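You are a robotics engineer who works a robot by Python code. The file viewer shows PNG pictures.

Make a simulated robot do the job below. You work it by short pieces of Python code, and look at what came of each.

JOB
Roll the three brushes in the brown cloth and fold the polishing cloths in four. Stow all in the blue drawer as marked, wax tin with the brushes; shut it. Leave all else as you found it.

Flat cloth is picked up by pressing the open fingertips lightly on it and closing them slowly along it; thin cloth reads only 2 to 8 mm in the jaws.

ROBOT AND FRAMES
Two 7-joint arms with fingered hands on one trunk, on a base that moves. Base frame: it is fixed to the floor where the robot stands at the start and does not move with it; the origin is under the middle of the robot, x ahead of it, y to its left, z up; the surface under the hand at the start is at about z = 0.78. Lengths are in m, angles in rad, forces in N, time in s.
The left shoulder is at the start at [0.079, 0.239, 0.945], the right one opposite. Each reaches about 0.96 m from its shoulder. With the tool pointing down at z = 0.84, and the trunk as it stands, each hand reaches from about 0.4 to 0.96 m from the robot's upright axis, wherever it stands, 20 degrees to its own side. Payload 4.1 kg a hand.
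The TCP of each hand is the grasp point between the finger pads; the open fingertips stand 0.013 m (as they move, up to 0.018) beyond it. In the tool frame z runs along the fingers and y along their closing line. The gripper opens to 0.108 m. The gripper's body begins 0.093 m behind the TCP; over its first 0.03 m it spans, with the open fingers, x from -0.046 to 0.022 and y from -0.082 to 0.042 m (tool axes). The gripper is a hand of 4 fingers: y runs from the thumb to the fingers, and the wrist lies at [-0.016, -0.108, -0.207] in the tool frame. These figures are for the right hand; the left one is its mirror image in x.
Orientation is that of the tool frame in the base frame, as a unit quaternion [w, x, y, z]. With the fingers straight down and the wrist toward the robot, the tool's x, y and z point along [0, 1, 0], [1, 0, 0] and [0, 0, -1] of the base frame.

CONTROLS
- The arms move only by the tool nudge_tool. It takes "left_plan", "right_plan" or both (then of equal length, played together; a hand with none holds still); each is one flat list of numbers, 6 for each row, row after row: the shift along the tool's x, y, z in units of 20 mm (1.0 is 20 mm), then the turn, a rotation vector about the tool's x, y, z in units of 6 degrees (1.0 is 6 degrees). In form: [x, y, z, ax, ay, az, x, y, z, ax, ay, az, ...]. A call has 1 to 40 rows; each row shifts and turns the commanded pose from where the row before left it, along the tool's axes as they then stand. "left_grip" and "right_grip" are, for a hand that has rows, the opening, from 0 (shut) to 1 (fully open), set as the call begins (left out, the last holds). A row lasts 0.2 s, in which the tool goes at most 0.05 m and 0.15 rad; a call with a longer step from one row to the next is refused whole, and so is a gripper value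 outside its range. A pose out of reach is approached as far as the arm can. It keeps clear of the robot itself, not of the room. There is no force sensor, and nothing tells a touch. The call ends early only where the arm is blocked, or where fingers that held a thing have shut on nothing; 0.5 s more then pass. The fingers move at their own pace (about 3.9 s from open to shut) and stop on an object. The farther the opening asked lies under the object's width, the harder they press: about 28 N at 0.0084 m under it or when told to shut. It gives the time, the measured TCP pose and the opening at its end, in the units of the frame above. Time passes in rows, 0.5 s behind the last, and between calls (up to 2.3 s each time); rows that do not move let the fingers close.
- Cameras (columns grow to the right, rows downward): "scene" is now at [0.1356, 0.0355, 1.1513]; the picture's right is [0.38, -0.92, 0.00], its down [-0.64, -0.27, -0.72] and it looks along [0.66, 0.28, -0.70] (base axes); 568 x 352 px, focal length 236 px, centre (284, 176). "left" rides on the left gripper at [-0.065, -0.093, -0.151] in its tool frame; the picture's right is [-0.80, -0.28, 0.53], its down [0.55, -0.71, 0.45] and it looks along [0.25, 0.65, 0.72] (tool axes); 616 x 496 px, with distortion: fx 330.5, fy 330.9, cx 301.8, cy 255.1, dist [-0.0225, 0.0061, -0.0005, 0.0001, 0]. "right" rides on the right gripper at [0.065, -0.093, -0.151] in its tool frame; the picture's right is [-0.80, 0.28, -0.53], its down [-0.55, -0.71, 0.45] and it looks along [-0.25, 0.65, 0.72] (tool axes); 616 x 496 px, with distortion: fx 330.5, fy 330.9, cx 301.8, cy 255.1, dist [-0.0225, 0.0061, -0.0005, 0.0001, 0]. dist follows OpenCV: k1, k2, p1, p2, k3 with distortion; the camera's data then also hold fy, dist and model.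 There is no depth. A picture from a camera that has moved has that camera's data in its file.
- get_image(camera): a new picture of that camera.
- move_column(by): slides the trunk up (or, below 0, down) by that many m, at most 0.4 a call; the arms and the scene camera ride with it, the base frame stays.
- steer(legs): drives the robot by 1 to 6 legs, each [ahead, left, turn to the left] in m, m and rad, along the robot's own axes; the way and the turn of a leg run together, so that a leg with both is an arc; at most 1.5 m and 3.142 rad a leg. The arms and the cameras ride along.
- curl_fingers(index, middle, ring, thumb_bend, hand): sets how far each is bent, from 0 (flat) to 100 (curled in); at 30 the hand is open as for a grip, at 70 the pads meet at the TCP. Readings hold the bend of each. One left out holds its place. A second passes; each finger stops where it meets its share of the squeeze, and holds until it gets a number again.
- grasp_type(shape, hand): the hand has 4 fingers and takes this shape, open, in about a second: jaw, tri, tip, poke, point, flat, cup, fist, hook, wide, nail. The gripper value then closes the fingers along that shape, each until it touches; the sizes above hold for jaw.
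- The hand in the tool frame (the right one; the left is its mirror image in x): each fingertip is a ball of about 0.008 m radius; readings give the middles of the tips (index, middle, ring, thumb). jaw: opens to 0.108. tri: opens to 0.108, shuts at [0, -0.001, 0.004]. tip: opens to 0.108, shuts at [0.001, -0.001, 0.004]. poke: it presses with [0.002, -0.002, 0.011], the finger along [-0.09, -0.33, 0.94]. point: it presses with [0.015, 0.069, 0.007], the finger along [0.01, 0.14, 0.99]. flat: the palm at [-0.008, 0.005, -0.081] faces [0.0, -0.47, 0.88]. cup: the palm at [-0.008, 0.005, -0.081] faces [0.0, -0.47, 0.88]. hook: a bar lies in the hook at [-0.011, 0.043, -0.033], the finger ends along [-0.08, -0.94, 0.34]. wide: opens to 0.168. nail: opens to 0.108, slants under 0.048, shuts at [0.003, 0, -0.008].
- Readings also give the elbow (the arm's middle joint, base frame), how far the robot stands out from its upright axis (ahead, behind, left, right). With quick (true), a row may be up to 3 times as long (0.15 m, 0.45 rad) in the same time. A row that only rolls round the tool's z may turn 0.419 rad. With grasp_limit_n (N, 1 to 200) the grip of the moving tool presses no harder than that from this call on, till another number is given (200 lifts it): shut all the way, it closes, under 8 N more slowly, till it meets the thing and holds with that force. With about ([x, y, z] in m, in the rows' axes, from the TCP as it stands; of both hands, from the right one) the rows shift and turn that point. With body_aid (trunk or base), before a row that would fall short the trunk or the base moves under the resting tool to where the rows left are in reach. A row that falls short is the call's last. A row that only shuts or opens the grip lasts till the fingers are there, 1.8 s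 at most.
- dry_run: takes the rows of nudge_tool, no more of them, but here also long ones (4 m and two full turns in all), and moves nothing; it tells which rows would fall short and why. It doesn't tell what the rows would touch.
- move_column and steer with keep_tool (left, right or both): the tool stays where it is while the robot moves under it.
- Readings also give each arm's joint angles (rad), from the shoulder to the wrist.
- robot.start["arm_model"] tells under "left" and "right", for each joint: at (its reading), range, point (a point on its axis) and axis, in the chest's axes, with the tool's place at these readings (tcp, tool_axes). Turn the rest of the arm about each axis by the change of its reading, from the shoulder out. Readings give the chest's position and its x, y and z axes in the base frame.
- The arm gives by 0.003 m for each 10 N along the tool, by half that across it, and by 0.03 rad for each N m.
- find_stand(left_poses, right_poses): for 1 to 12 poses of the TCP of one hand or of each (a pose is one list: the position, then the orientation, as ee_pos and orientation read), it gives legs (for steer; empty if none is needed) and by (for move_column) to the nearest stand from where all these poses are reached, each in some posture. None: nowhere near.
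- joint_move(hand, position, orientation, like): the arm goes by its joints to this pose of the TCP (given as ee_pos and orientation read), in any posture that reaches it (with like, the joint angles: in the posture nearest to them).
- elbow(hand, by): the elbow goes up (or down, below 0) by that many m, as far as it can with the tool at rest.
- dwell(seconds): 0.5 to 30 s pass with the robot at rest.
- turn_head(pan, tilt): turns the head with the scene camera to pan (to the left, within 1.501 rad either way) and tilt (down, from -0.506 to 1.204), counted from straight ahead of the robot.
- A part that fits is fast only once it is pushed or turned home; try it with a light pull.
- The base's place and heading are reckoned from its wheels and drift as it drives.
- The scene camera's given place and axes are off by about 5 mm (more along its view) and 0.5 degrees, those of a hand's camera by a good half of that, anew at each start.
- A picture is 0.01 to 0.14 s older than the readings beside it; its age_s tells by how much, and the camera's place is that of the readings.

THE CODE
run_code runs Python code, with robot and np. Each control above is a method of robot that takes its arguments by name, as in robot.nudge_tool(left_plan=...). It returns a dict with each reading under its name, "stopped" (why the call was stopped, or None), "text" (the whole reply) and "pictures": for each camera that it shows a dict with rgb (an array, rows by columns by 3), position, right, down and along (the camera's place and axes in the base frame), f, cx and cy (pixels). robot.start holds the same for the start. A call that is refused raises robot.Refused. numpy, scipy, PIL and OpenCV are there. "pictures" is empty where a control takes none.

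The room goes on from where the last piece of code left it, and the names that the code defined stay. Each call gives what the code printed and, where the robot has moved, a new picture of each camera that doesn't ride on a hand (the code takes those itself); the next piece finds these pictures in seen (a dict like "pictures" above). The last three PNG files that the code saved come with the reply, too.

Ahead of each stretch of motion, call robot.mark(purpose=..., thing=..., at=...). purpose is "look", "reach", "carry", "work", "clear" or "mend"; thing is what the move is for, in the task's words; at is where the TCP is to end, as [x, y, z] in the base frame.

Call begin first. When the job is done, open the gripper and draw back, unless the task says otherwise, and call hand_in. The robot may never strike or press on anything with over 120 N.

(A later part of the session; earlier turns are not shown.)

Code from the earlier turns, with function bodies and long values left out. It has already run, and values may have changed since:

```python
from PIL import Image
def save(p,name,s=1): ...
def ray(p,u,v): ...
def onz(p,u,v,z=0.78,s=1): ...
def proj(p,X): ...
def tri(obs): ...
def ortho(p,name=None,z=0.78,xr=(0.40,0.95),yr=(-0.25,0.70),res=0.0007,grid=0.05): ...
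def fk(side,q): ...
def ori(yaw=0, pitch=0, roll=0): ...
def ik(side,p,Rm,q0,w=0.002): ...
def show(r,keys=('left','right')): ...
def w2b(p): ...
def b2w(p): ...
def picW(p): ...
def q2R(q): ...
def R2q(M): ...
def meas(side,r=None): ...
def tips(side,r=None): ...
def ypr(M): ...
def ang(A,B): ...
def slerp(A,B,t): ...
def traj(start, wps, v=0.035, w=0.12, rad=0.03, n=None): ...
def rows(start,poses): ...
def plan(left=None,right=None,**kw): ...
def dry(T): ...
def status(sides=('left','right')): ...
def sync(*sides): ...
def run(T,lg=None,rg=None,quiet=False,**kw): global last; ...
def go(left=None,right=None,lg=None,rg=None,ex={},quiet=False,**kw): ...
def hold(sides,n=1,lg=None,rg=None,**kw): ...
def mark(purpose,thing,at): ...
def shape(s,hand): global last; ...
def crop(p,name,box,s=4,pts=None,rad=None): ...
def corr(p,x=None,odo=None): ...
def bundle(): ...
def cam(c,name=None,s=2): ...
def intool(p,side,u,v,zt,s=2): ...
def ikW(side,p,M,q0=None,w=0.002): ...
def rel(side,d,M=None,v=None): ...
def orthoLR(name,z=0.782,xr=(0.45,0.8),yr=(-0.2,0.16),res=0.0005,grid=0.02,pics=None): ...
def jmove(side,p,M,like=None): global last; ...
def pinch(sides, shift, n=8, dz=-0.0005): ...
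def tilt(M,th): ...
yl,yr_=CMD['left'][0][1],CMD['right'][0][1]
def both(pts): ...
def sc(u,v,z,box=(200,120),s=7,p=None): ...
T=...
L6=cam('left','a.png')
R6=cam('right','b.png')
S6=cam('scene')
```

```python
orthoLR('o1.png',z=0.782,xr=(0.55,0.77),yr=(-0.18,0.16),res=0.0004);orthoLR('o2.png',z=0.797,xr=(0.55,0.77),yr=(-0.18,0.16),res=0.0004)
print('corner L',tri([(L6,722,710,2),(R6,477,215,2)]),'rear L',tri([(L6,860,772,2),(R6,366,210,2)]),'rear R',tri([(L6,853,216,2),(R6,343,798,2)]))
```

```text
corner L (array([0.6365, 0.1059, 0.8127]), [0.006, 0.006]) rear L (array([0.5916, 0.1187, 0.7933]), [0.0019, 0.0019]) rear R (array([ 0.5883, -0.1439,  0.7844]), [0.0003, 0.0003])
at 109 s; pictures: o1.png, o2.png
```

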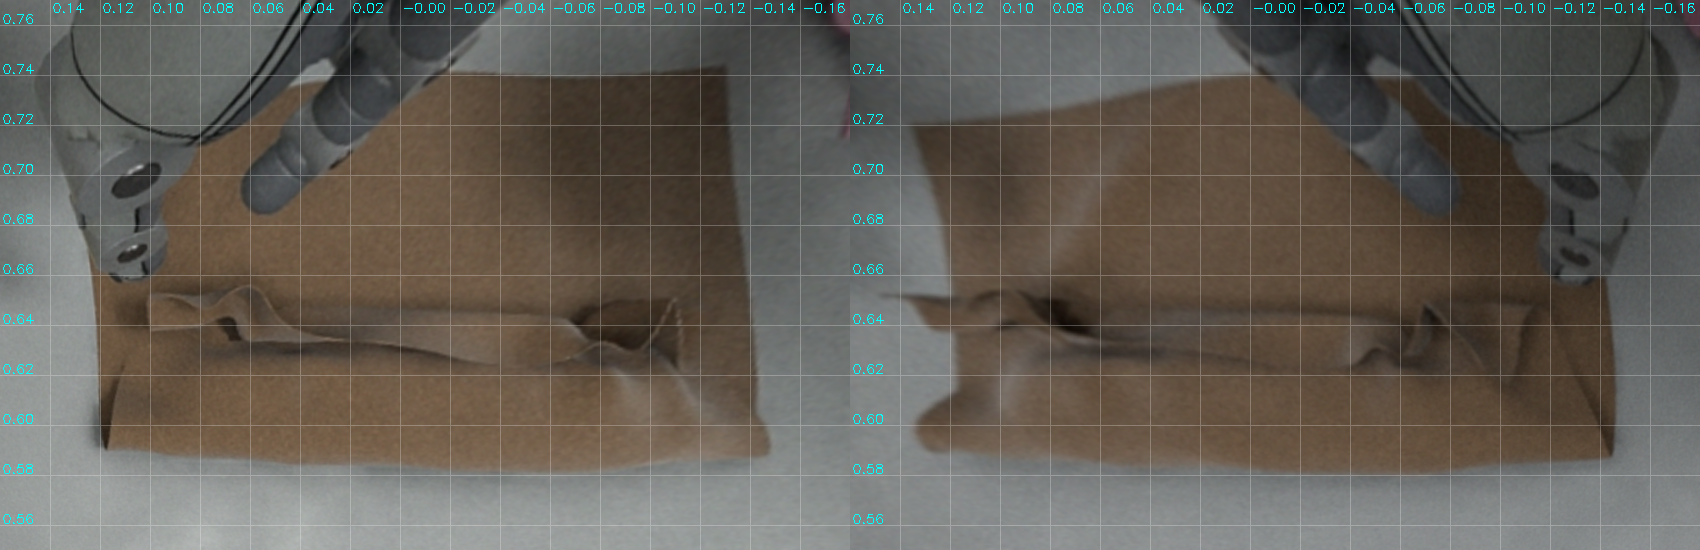

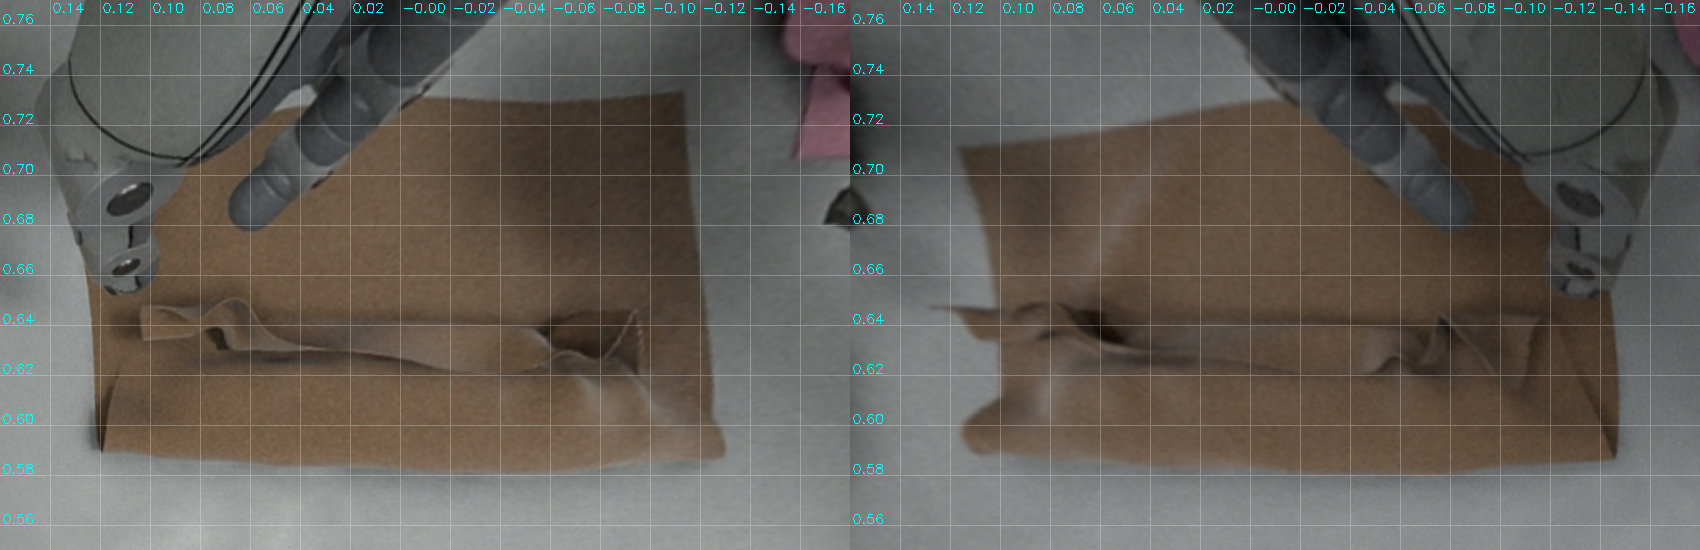

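```python
BL,BR=ori(-10,0,-10),ori(10,0,10)
YL,YRr=0.039,-0.062
def two(pts,dxl=0,dxr=0):
    return dict(left=[([x+dxl,YL,z],tilt(BL,-pt),v) for x,z,pt,v in pts],right=[([x+dxr,YRr,z],tilt(BR,-pt),v) for x,z,pt,v in pts])
mark('reach','brush roll',[0.614,YRr,0.7955])
shape('jaw','left');shape('jaw','right')
T=plan(**two([(0.614,0.835,3,0.015),(0.614,0.7955,3,0.008)],dxl=0.002),rad=0.015)
dry(plan(**two([(0.614,0.835,3,0.03),(0.614,0.7955,3,0.03),(0.63,0.82,-55,0.03),(0.63,0.82,40,0.03)])))
run(T,lg=0.70,rg=0.70)
print(tips('left').round(4),tips('right').round(4))
L6=cam('left','a.png');R6=cam('right','b.png')
```

```text
left jaw 0.1021 [32.0, 35.0, 36.0, 31.0] [[-0.0084, 0.0576, 0.0059], [0.0096, 0.0544, 0.0037], [0.0313, 0.0547, 0.0022], [0.0072, -0.0611, 0.0013]]
right jaw 0.1037 [31.0, 32.0, 35.0, 30.0] [[0.0084, 0.0597, 0.0035], [-0.0107, 0.0592, 0.0053], [-0.0303, 0.0549, 0.0021], [-0.0057, -0.0603, 0.0025]]
DRY 31 rows: every row is in reach
left fingertips at the last pose, as now bent (base frame): [[0.757, 0.278, 0.852], [0.762, 0.295, 0.855], [0.764, 0.313, 0.857], [0.667, 0.306, 0.779]]
right fingertips at the last pose, as now bent (base frame): [[0.764, 0.215, 0.855], [0.77, 0.198, 0.853], [0.773, 0.178, 0.853], [0.68, 0.172, 0.78]]
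t 115.0 stopped None chest z 1.1212
  left [0.6151 0.0379 0.7952] [-10.2   3.   -9.4] err mm [-0.9 -1.1 -0.3] deg 0.2 w 0.0778 jaw bend [42.0, 42.0, 42.0, 41.0] tipz [0.7938 0.7917 0.7935 0.7892] q [ 1.36  0.83 -1.77  2.05  0.43 -0.98  1.89] elb [0.43 0.42 1.11]
  right [ 0.6142 -0.063   0.7957] [9.9 3.  9.6] err mm [ 0.2 -1.   0.2] deg 0.2 w 0.0765 jaw bend [42.0, 42.0, 42.0, 42.0] tipz [0.7962 0.7922 0.7937 0.7887] q [ 0.9   0.8  -1.21  2.08  0.46 -1.2   1.42] elb [ 0.37 -0.45  0.98]
[[0.6579 0.0217 0.7938]
 [0.6616 0.0393 0.7917]
 [0.6658 0.0571 0.7935]
 [0.5719 0.0505 0.7892]] [[ 0.6568 -0.0456  0.7962]
 [ 0.6597 -0.0651  0.7922]
 [ 0.6645 -0.0823  0.7937]
 [ 0.57   -0.0749  0.7887]]
at 115 s; pictures: scene, a.png, b.png
```

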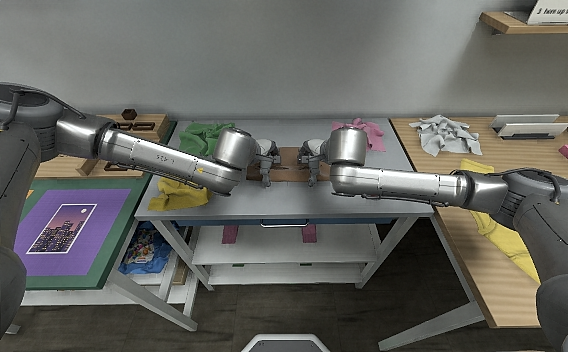

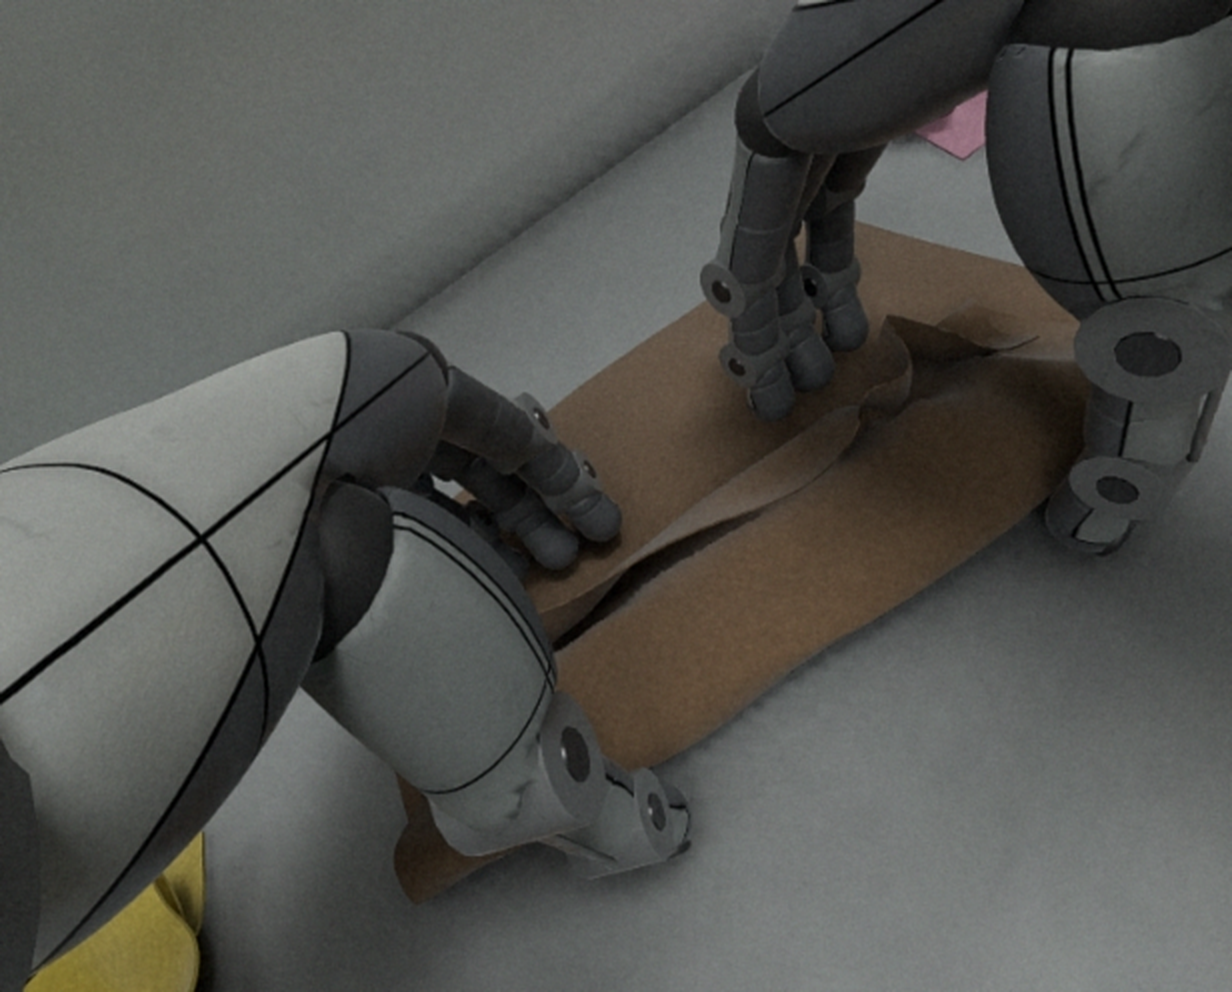

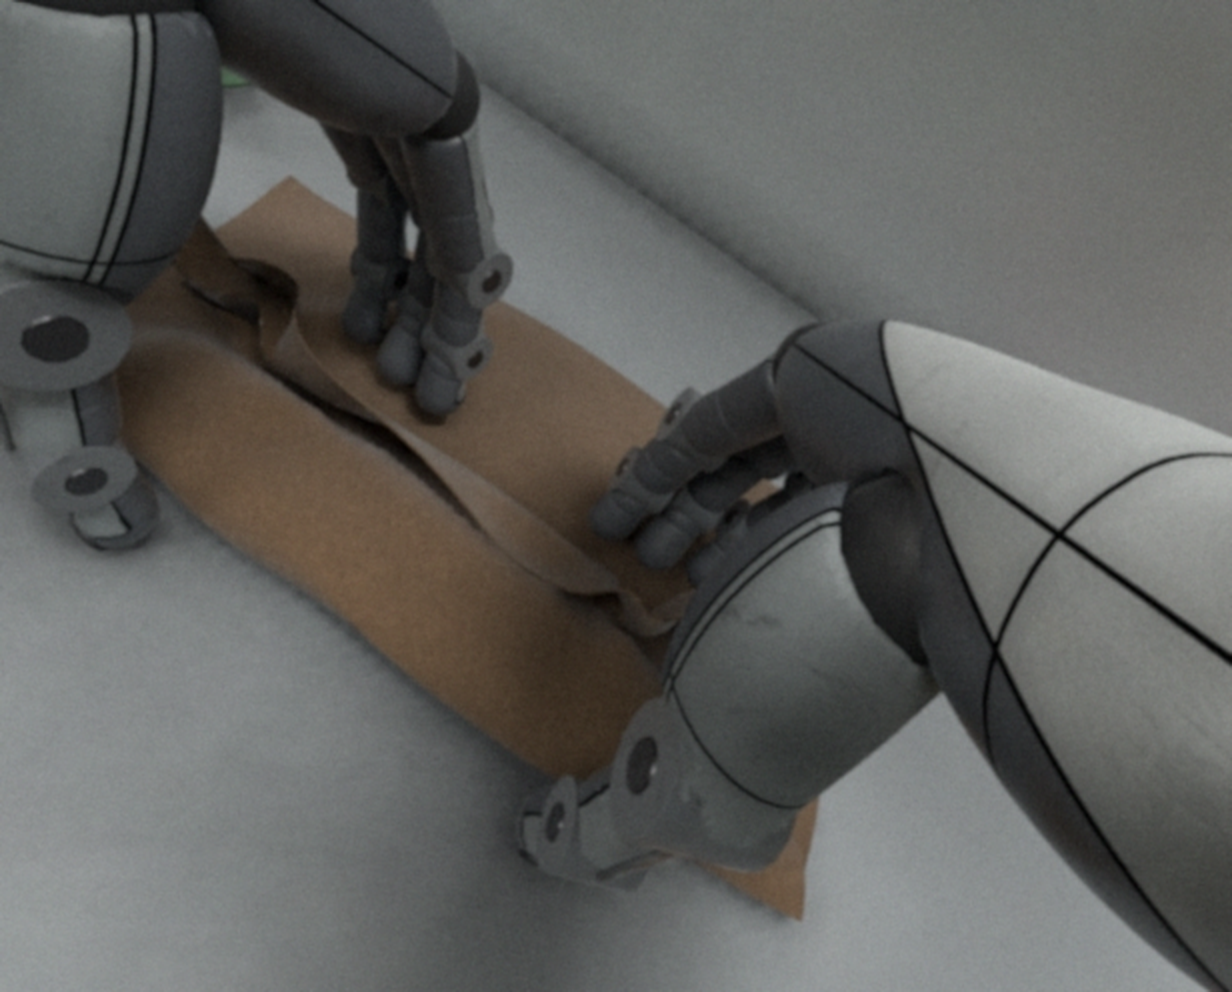

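```python
mark('work','brush roll',[0.612,YRr,0.795])
T=plan(n=3,**two([(0.612,0.7948,1,0.008)],dxl=0.002))
for s in T: T[s]+=[T[s][-1]]*7
run(T,lg=0,rg=0,grasp_limit_n=10)
print(tips('left').round(4),tips('right').round(4))
L6=cam('left','a.png');R6=cam('right','b.png')
```

```text
t 117.5 stopped None chest z 1.1212
  left [0.6132 0.0389 0.7944] [-10.1   1.1  -9.5] err mm [-0.8 -0.1 -0.4] deg 0.3 w 0.0282 jaw bend [61.0, 66.0, 68.0, 55.0] tipz [0.7928 0.7886 0.7902 0.7899] q [ 1.37  0.83 -1.77  2.05  0.48 -0.96  1.88] elb [0.43 0.42 1.12]
  right [ 0.6122 -0.0622  0.7954] [9.9 1.1 9.8] err mm [ 0.2 -0.2  0.6] deg 0.2 w 0.0266 jaw bend [60.0, 68.0, 68.0, 55.0] tipz [0.7933 0.7901 0.7905 0.7916] q [ 0.91  0.8  -1.2   2.08  0.5  -1.21  1.41] elb [ 0.37 -0.45  0.98]
[[0.6318 0.0269 0.7928]
 [0.6281 0.046  0.7886]
 [0.6292 0.0631 0.7902]
 [0.5837 0.0473 0.7899]] [[ 0.6309 -0.0494  0.7933]
 [ 0.6239 -0.0702  0.7901]
 [ 0.6281 -0.087   0.7905]
 [ 0.583  -0.0692  0.7916]]
at 118 s; pictures: scene, a.png, b.png
```

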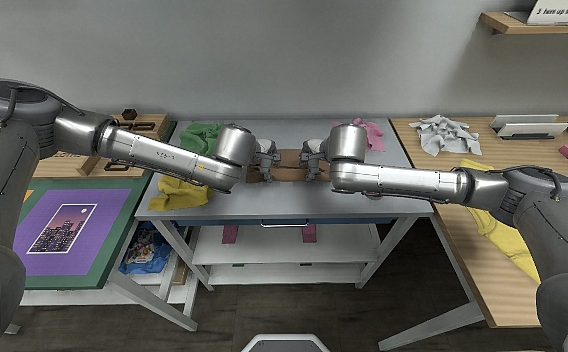

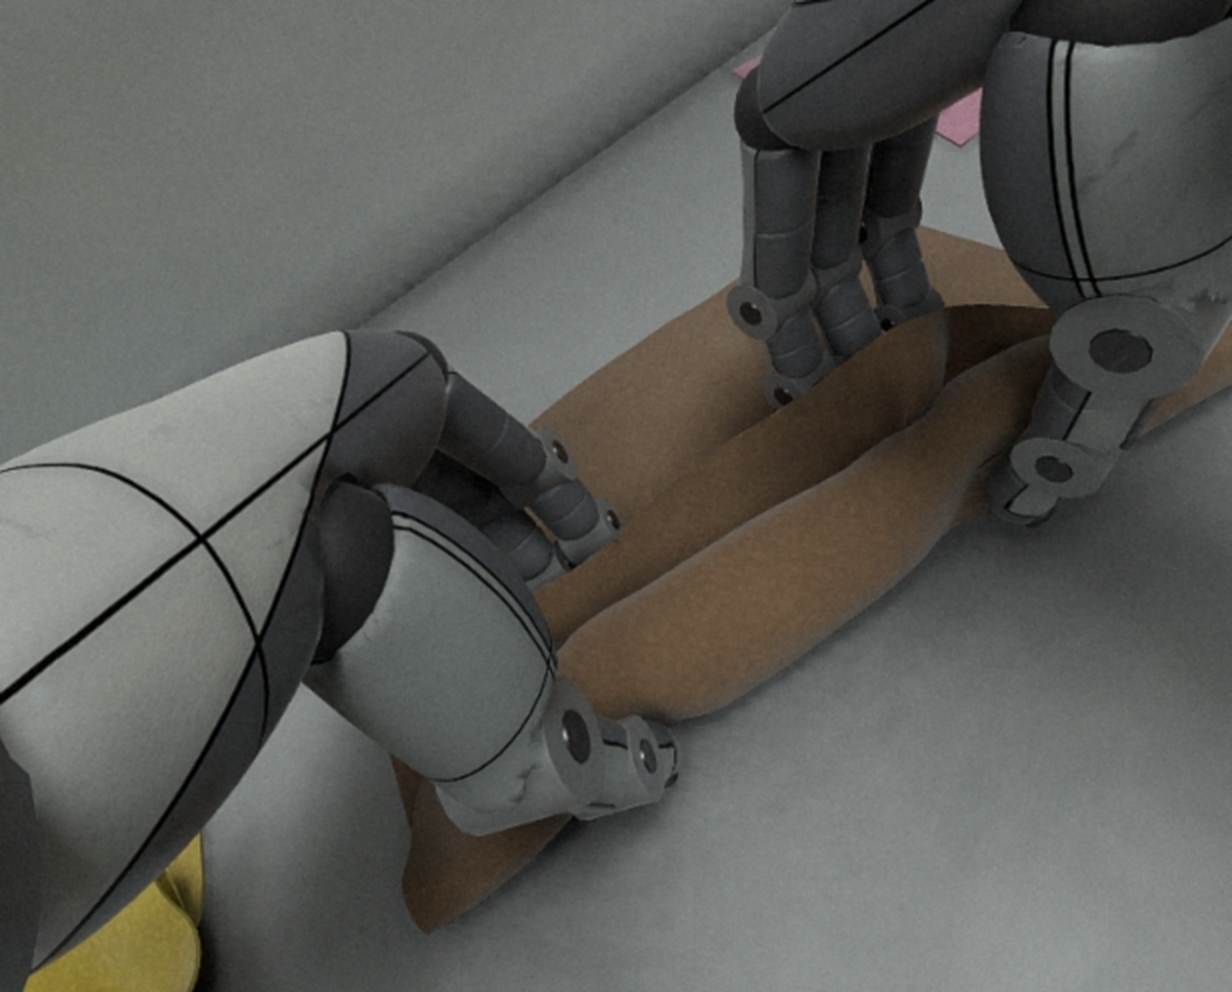

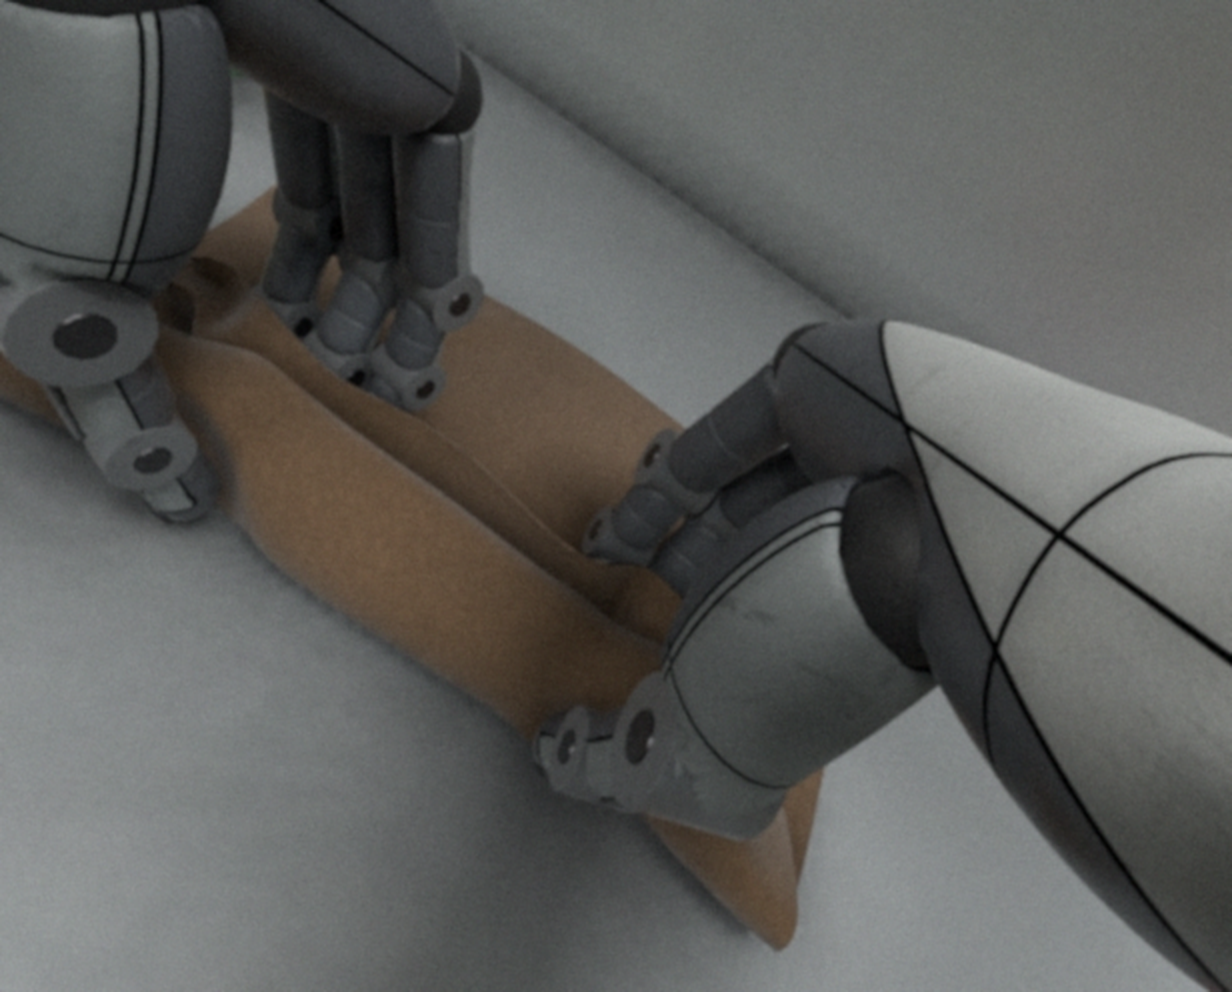

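```python
def about(C,pts,off={'left':np.array([0.0,-0.0075,0.004]),'right':np.array([0.0,-0.0065,0.003])},sides=('left','right')):
    # pts: (xc,zc,pitch,v): where the bundle's middle is to be
    out={}
    for s in sides:
        B,Y=(BL,YL) if s=='left' else (BR,YRr);w=[]
        for xc,zc_,pt,v in pts:
            M=tilt(B,-pt);d=M@off[s];w.append((np.array([xc-d[0],Y,zc_-d[2]]),M,v))
        out[s]=w
    return out
mark('work','brush roll',[0.615,YRr,0.82])
T=plan(**about(None,[(0.606,0.801,-12,0.005),(0.608,0.814,-38,0.005),(0.61,0.822,-65,0.005)]),w=0.09,rad=0.01);dry(T);run(T)
print(tips('left').round(4),tips('right').round(4))
L6=cam('left','a.png');R6=cam('right','b.png');S6=cam('scene');crop(S6,'c.png',(200,120,380,230),7);
```

```text
DRY 13 rows: every row is in reach
left fingertips at the last pose, as now bent (base frame): [[0.702, 0.282, 0.806], [0.695, 0.298, 0.806], [0.696, 0.317, 0.805], [0.684, 0.296, 0.839]]
right fingertips at the last pose, as now bent (base frame): [[0.707, 0.202, 0.808], [0.703, 0.184, 0.805], [0.707, 0.166, 0.805], [0.692, 0.184, 0.839]]
t 122.5 stopped None chest z 1.1232
  left [0.6169 0.0381 0.8162] [-22.1 -63.4 -29.8] err mm [ 0.1 -0.9 -0.7] deg 0.3 w 0.0042 jaw bend [70.0, 72.0, 72.0, 65.0] tipz [0.8086 0.8132 0.81   0.828 ] q [ 1.45  0.45 -1.51  0.99  2.18 -1.5   0.75] elb [0.47 0.27 1.11]
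  right [ 0.6155 -0.0624  0.8169] [ 22.6 -62.9  30.3] err mm [ 0.1 -0.4 -0.5] deg 0.3 w 0.0051 jaw bend [69.0, 72.0, 71.0, 64.0] tipz [0.8089 0.8139 0.8099 0.8276] q [ 1.23  0.48 -1.07  1.09  1.8  -1.72  0.85] elb [ 0.46 -0.3   1.04]
[[0.6191 0.0282 0.8086]
 [0.6117 0.0474 0.8132]
 [0.6141 0.0644 0.81  ]
 [0.6078 0.0409 0.828 ]] [[ 0.6164 -0.052   0.8089]
 [ 0.6098 -0.0714  0.8139]
 [ 0.6129 -0.0884  0.8099]
 [ 0.6086 -0.0638  0.8276]]
at 123 s; pictures: scene, a.png, b.png, c.png
```

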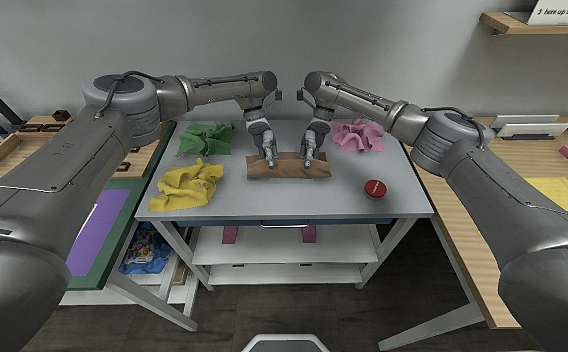

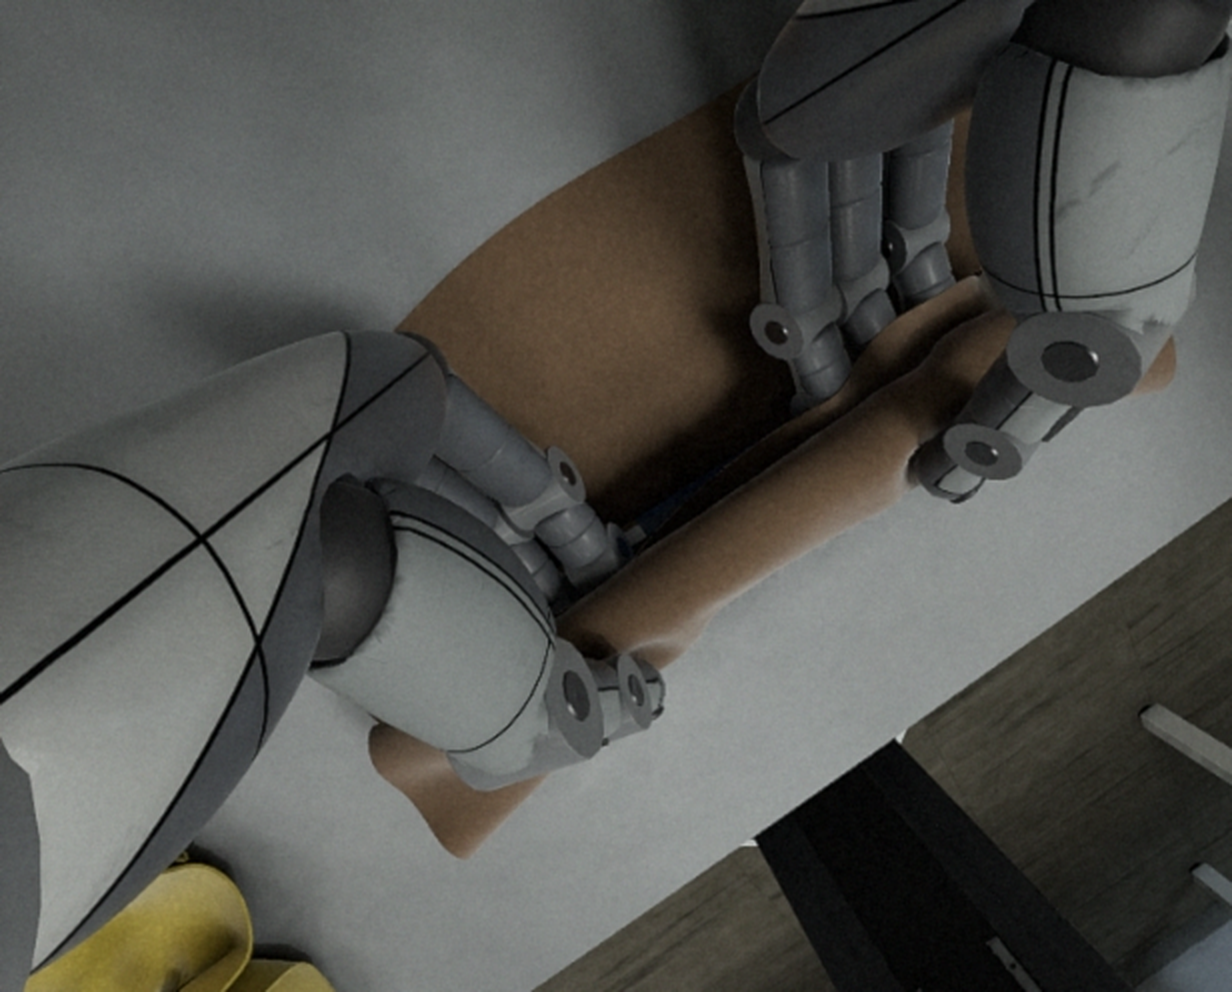

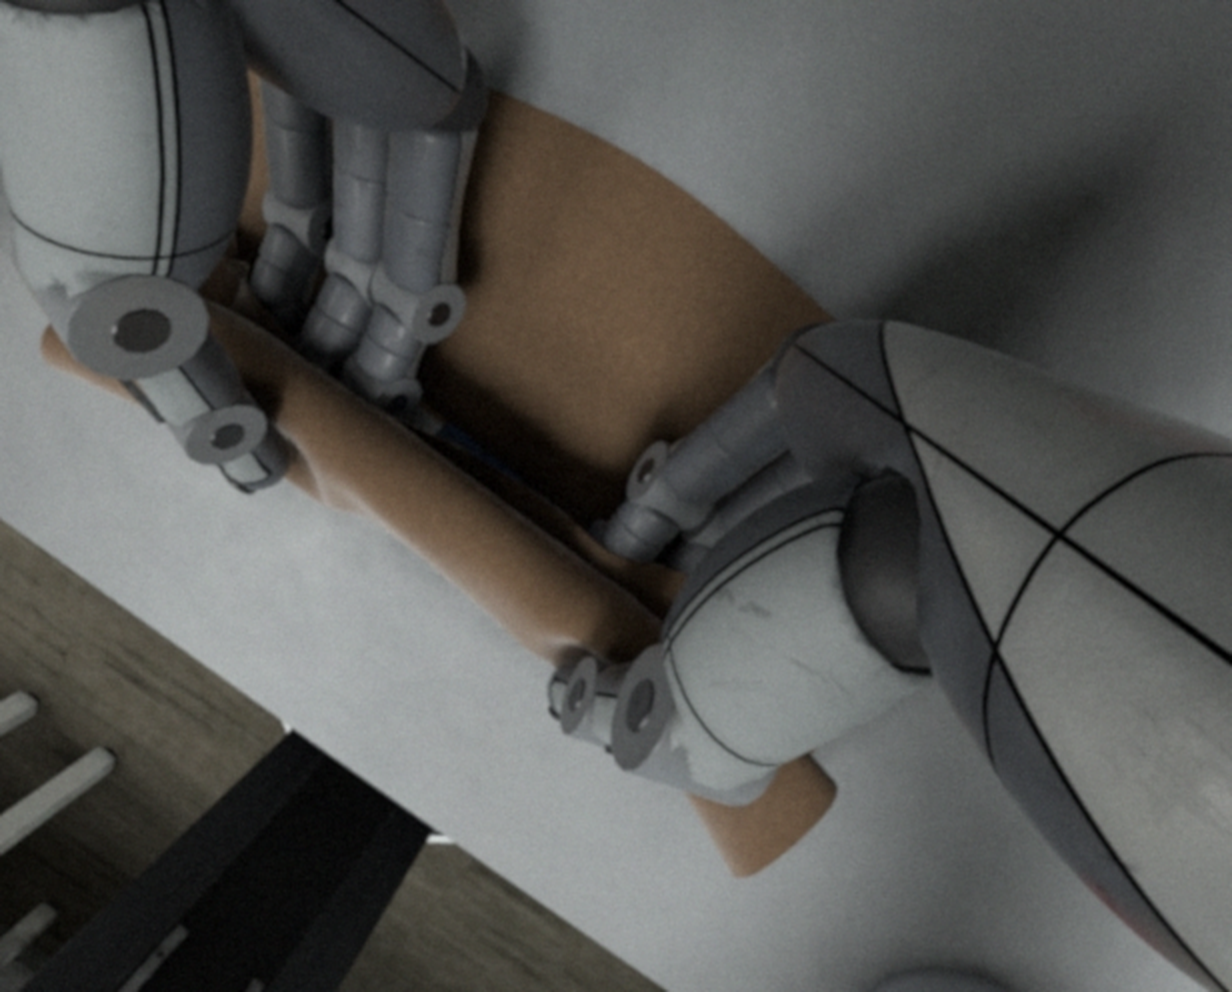

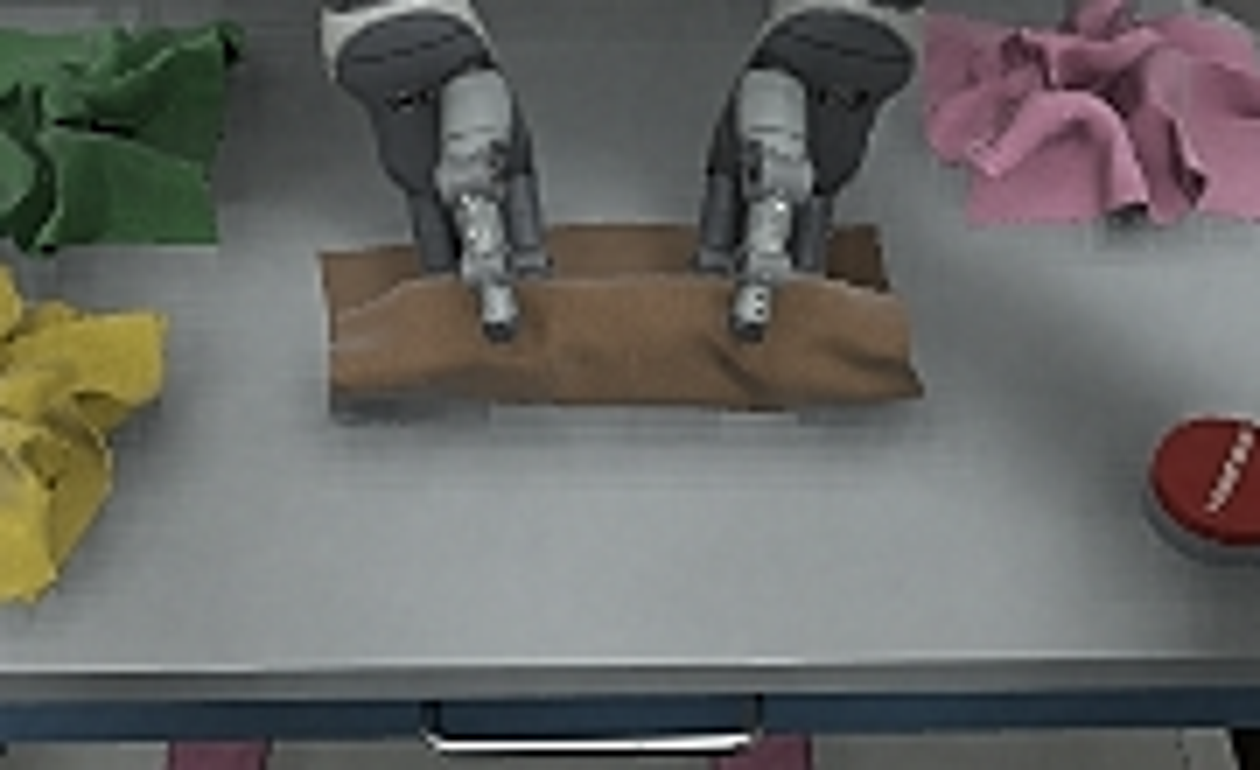

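```python
def gam(im,g=0.5): return (255*(im/255.)**g).astype(np.uint8)
Image.fromarray(gam(crop(L6,None,(260,120,520,350),5))).save('a.png');Image.fromarray(gam(crop(R6,None,(100,130,360,350),5))).save('b.png')
print('blue ferrule',tri([(L6,641,529,2),(R6,441,428,2)]))
print('far',sc(620,225,0.782),'rear',sc(620,405,0.786))
```

```text
blue ferrule (array([0.6266, 0.0123, 0.7885]), [0.0002, 0.0002])
far [ 0.7156 -0.0108  0.782 ] rear [ 0.5977 -0.0086  0.786 ]
at 123 s; pictures: a.png, b.png
```

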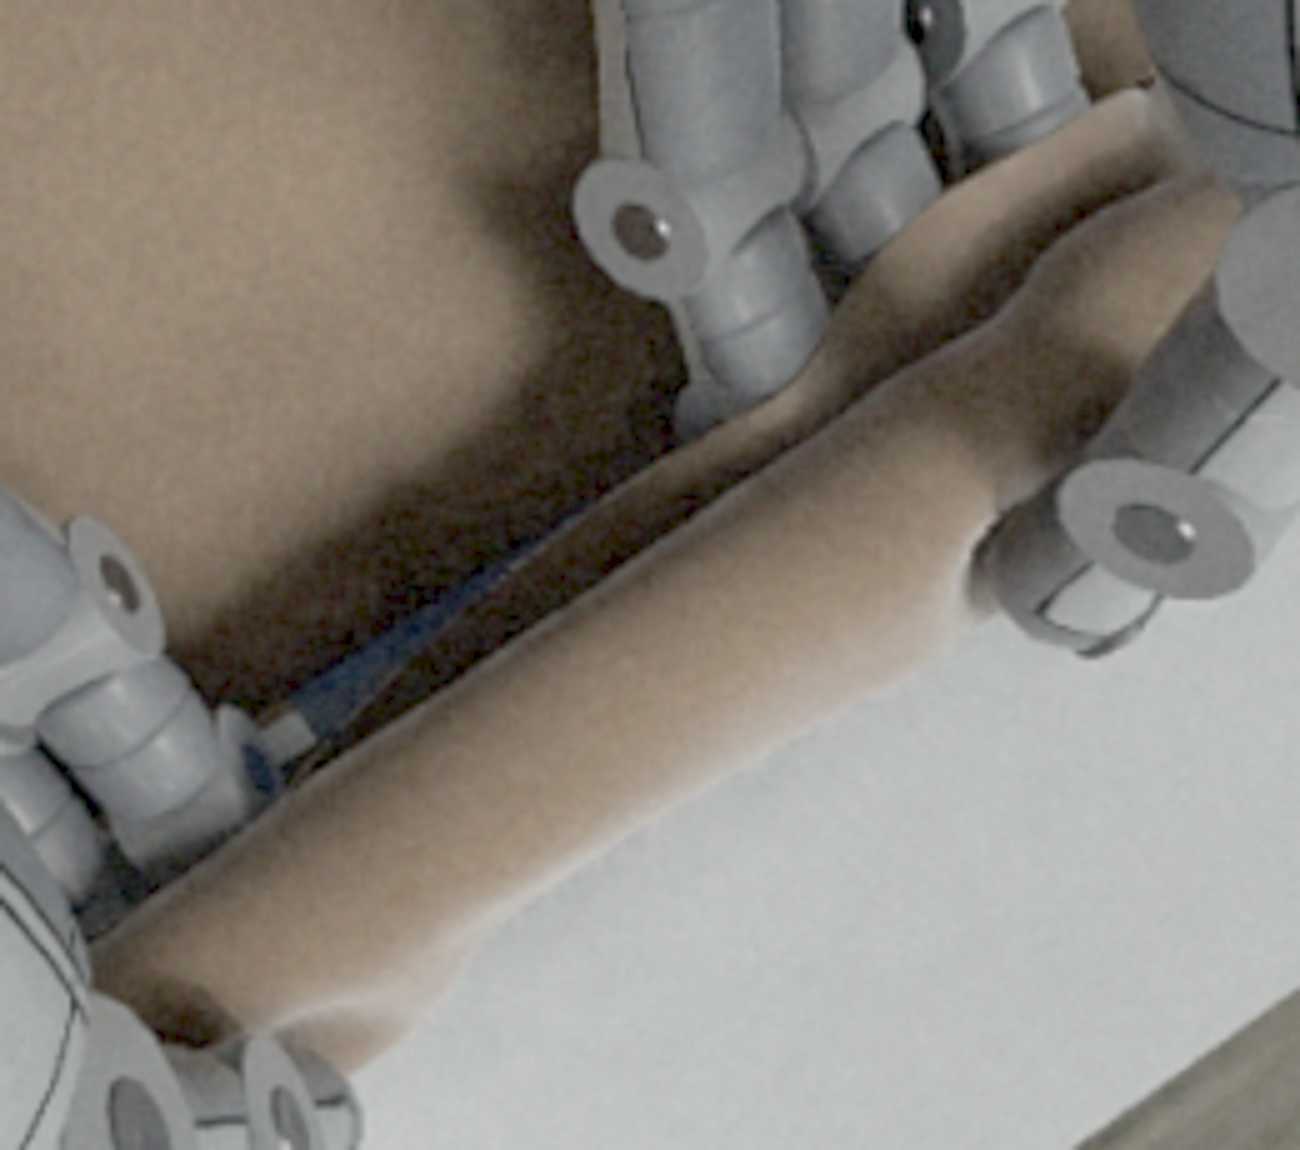

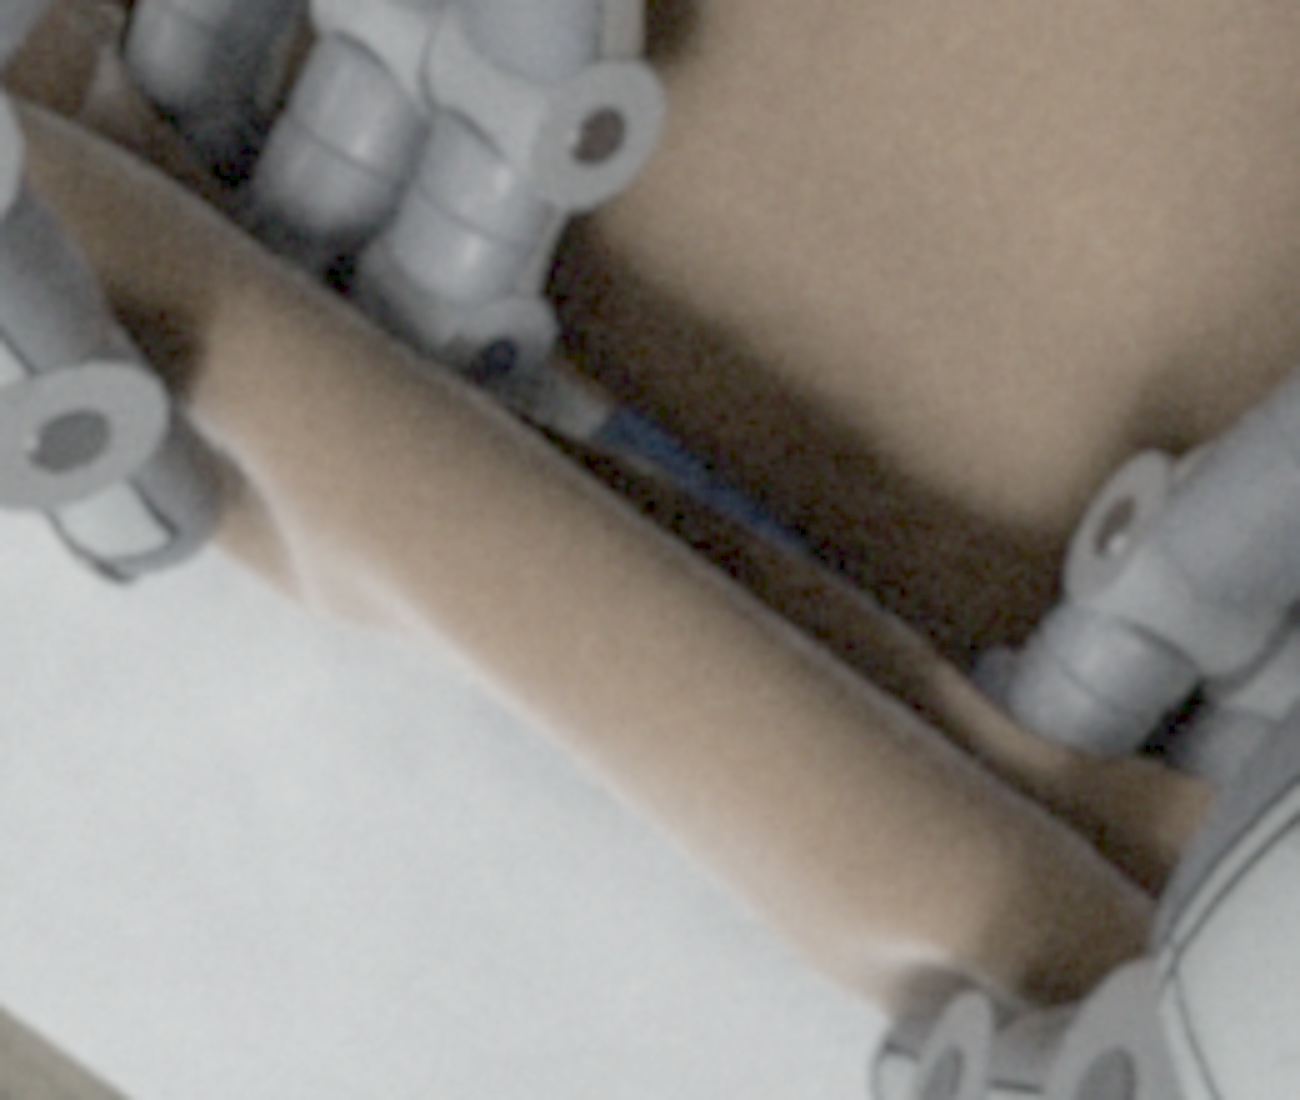

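```python
mark('mend','brushes in the brown cloth',[0.60,YRr,0.815])
T=plan(**about(None,[(0.603,0.82,-35,0.005),(0.596,0.81,0,0.005)]),w=0.11,rad=0.01);run(T)
hold(['left','right'],5,lg=0.27,rg=0.27)
L6=cam('left','a.png');R6=cam('right','b.png');S6=cam('scene');crop(S6,'c.png',(200,120,380,230),7);
```

```text
t 125.2 stopped None chest z 1.122
  left [0.6031 0.0387 0.8133] [-10.    0.1  -9.7] err mm [-0.4 -0.3 -0.6] deg 0.3 w 0.0038 jaw bend [70.0, 72.0, 72.0, 65.0] tipz [0.8116 0.8079 0.8082 0.8115] q [ 1.48  0.84 -1.85  2.1   0.52 -0.94  1.95] elb [0.43 0.41 1.15]
  right [ 0.602  -0.0621  0.8128] [ 9.8 -0.1  9.8] err mm [-0.5 -0.1 -0.2] deg 0.3 w 0.0038 jaw bend [70.0, 72.0, 71.0, 65.0] tipz [0.8099 0.8064 0.8075 0.8111] q [ 0.96  0.83 -1.22  2.13  0.56 -1.25  1.44] elb [ 0.38 -0.45  1.  ]
t 127.2 stopped None chest z 1.1219
  left [0.6031 0.0385 0.813 ] [-10.    0.   -9.8] err mm [-0.4 -0.5 -0.9] deg 0.2 w 0.0285 jaw bend [59.0, 59.0, 59.0, 60.0] tipz [0.8104 0.808  0.8083 0.8099] q [ 1.48  0.84 -1.85  2.1   0.52 -0.94  1.94] elb [0.43 0.41 1.15]
  right [ 0.602  -0.0622  0.8126] [ 9.9 -0.2  9.8] err mm [-0.5 -0.2 -0.4] deg 0.3 w 0.0275 jaw bend [59.0, 59.0, 60.0, 60.0] tipz [0.8099 0.8064 0.8074 0.8097] q [ 0.96  0.83 -1.22  2.13  0.56 -1.24  1.44] elb [ 0.38 -0.45  1.  ]
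at 127 s; pictures: scene, a.png, b.png, c.png
```

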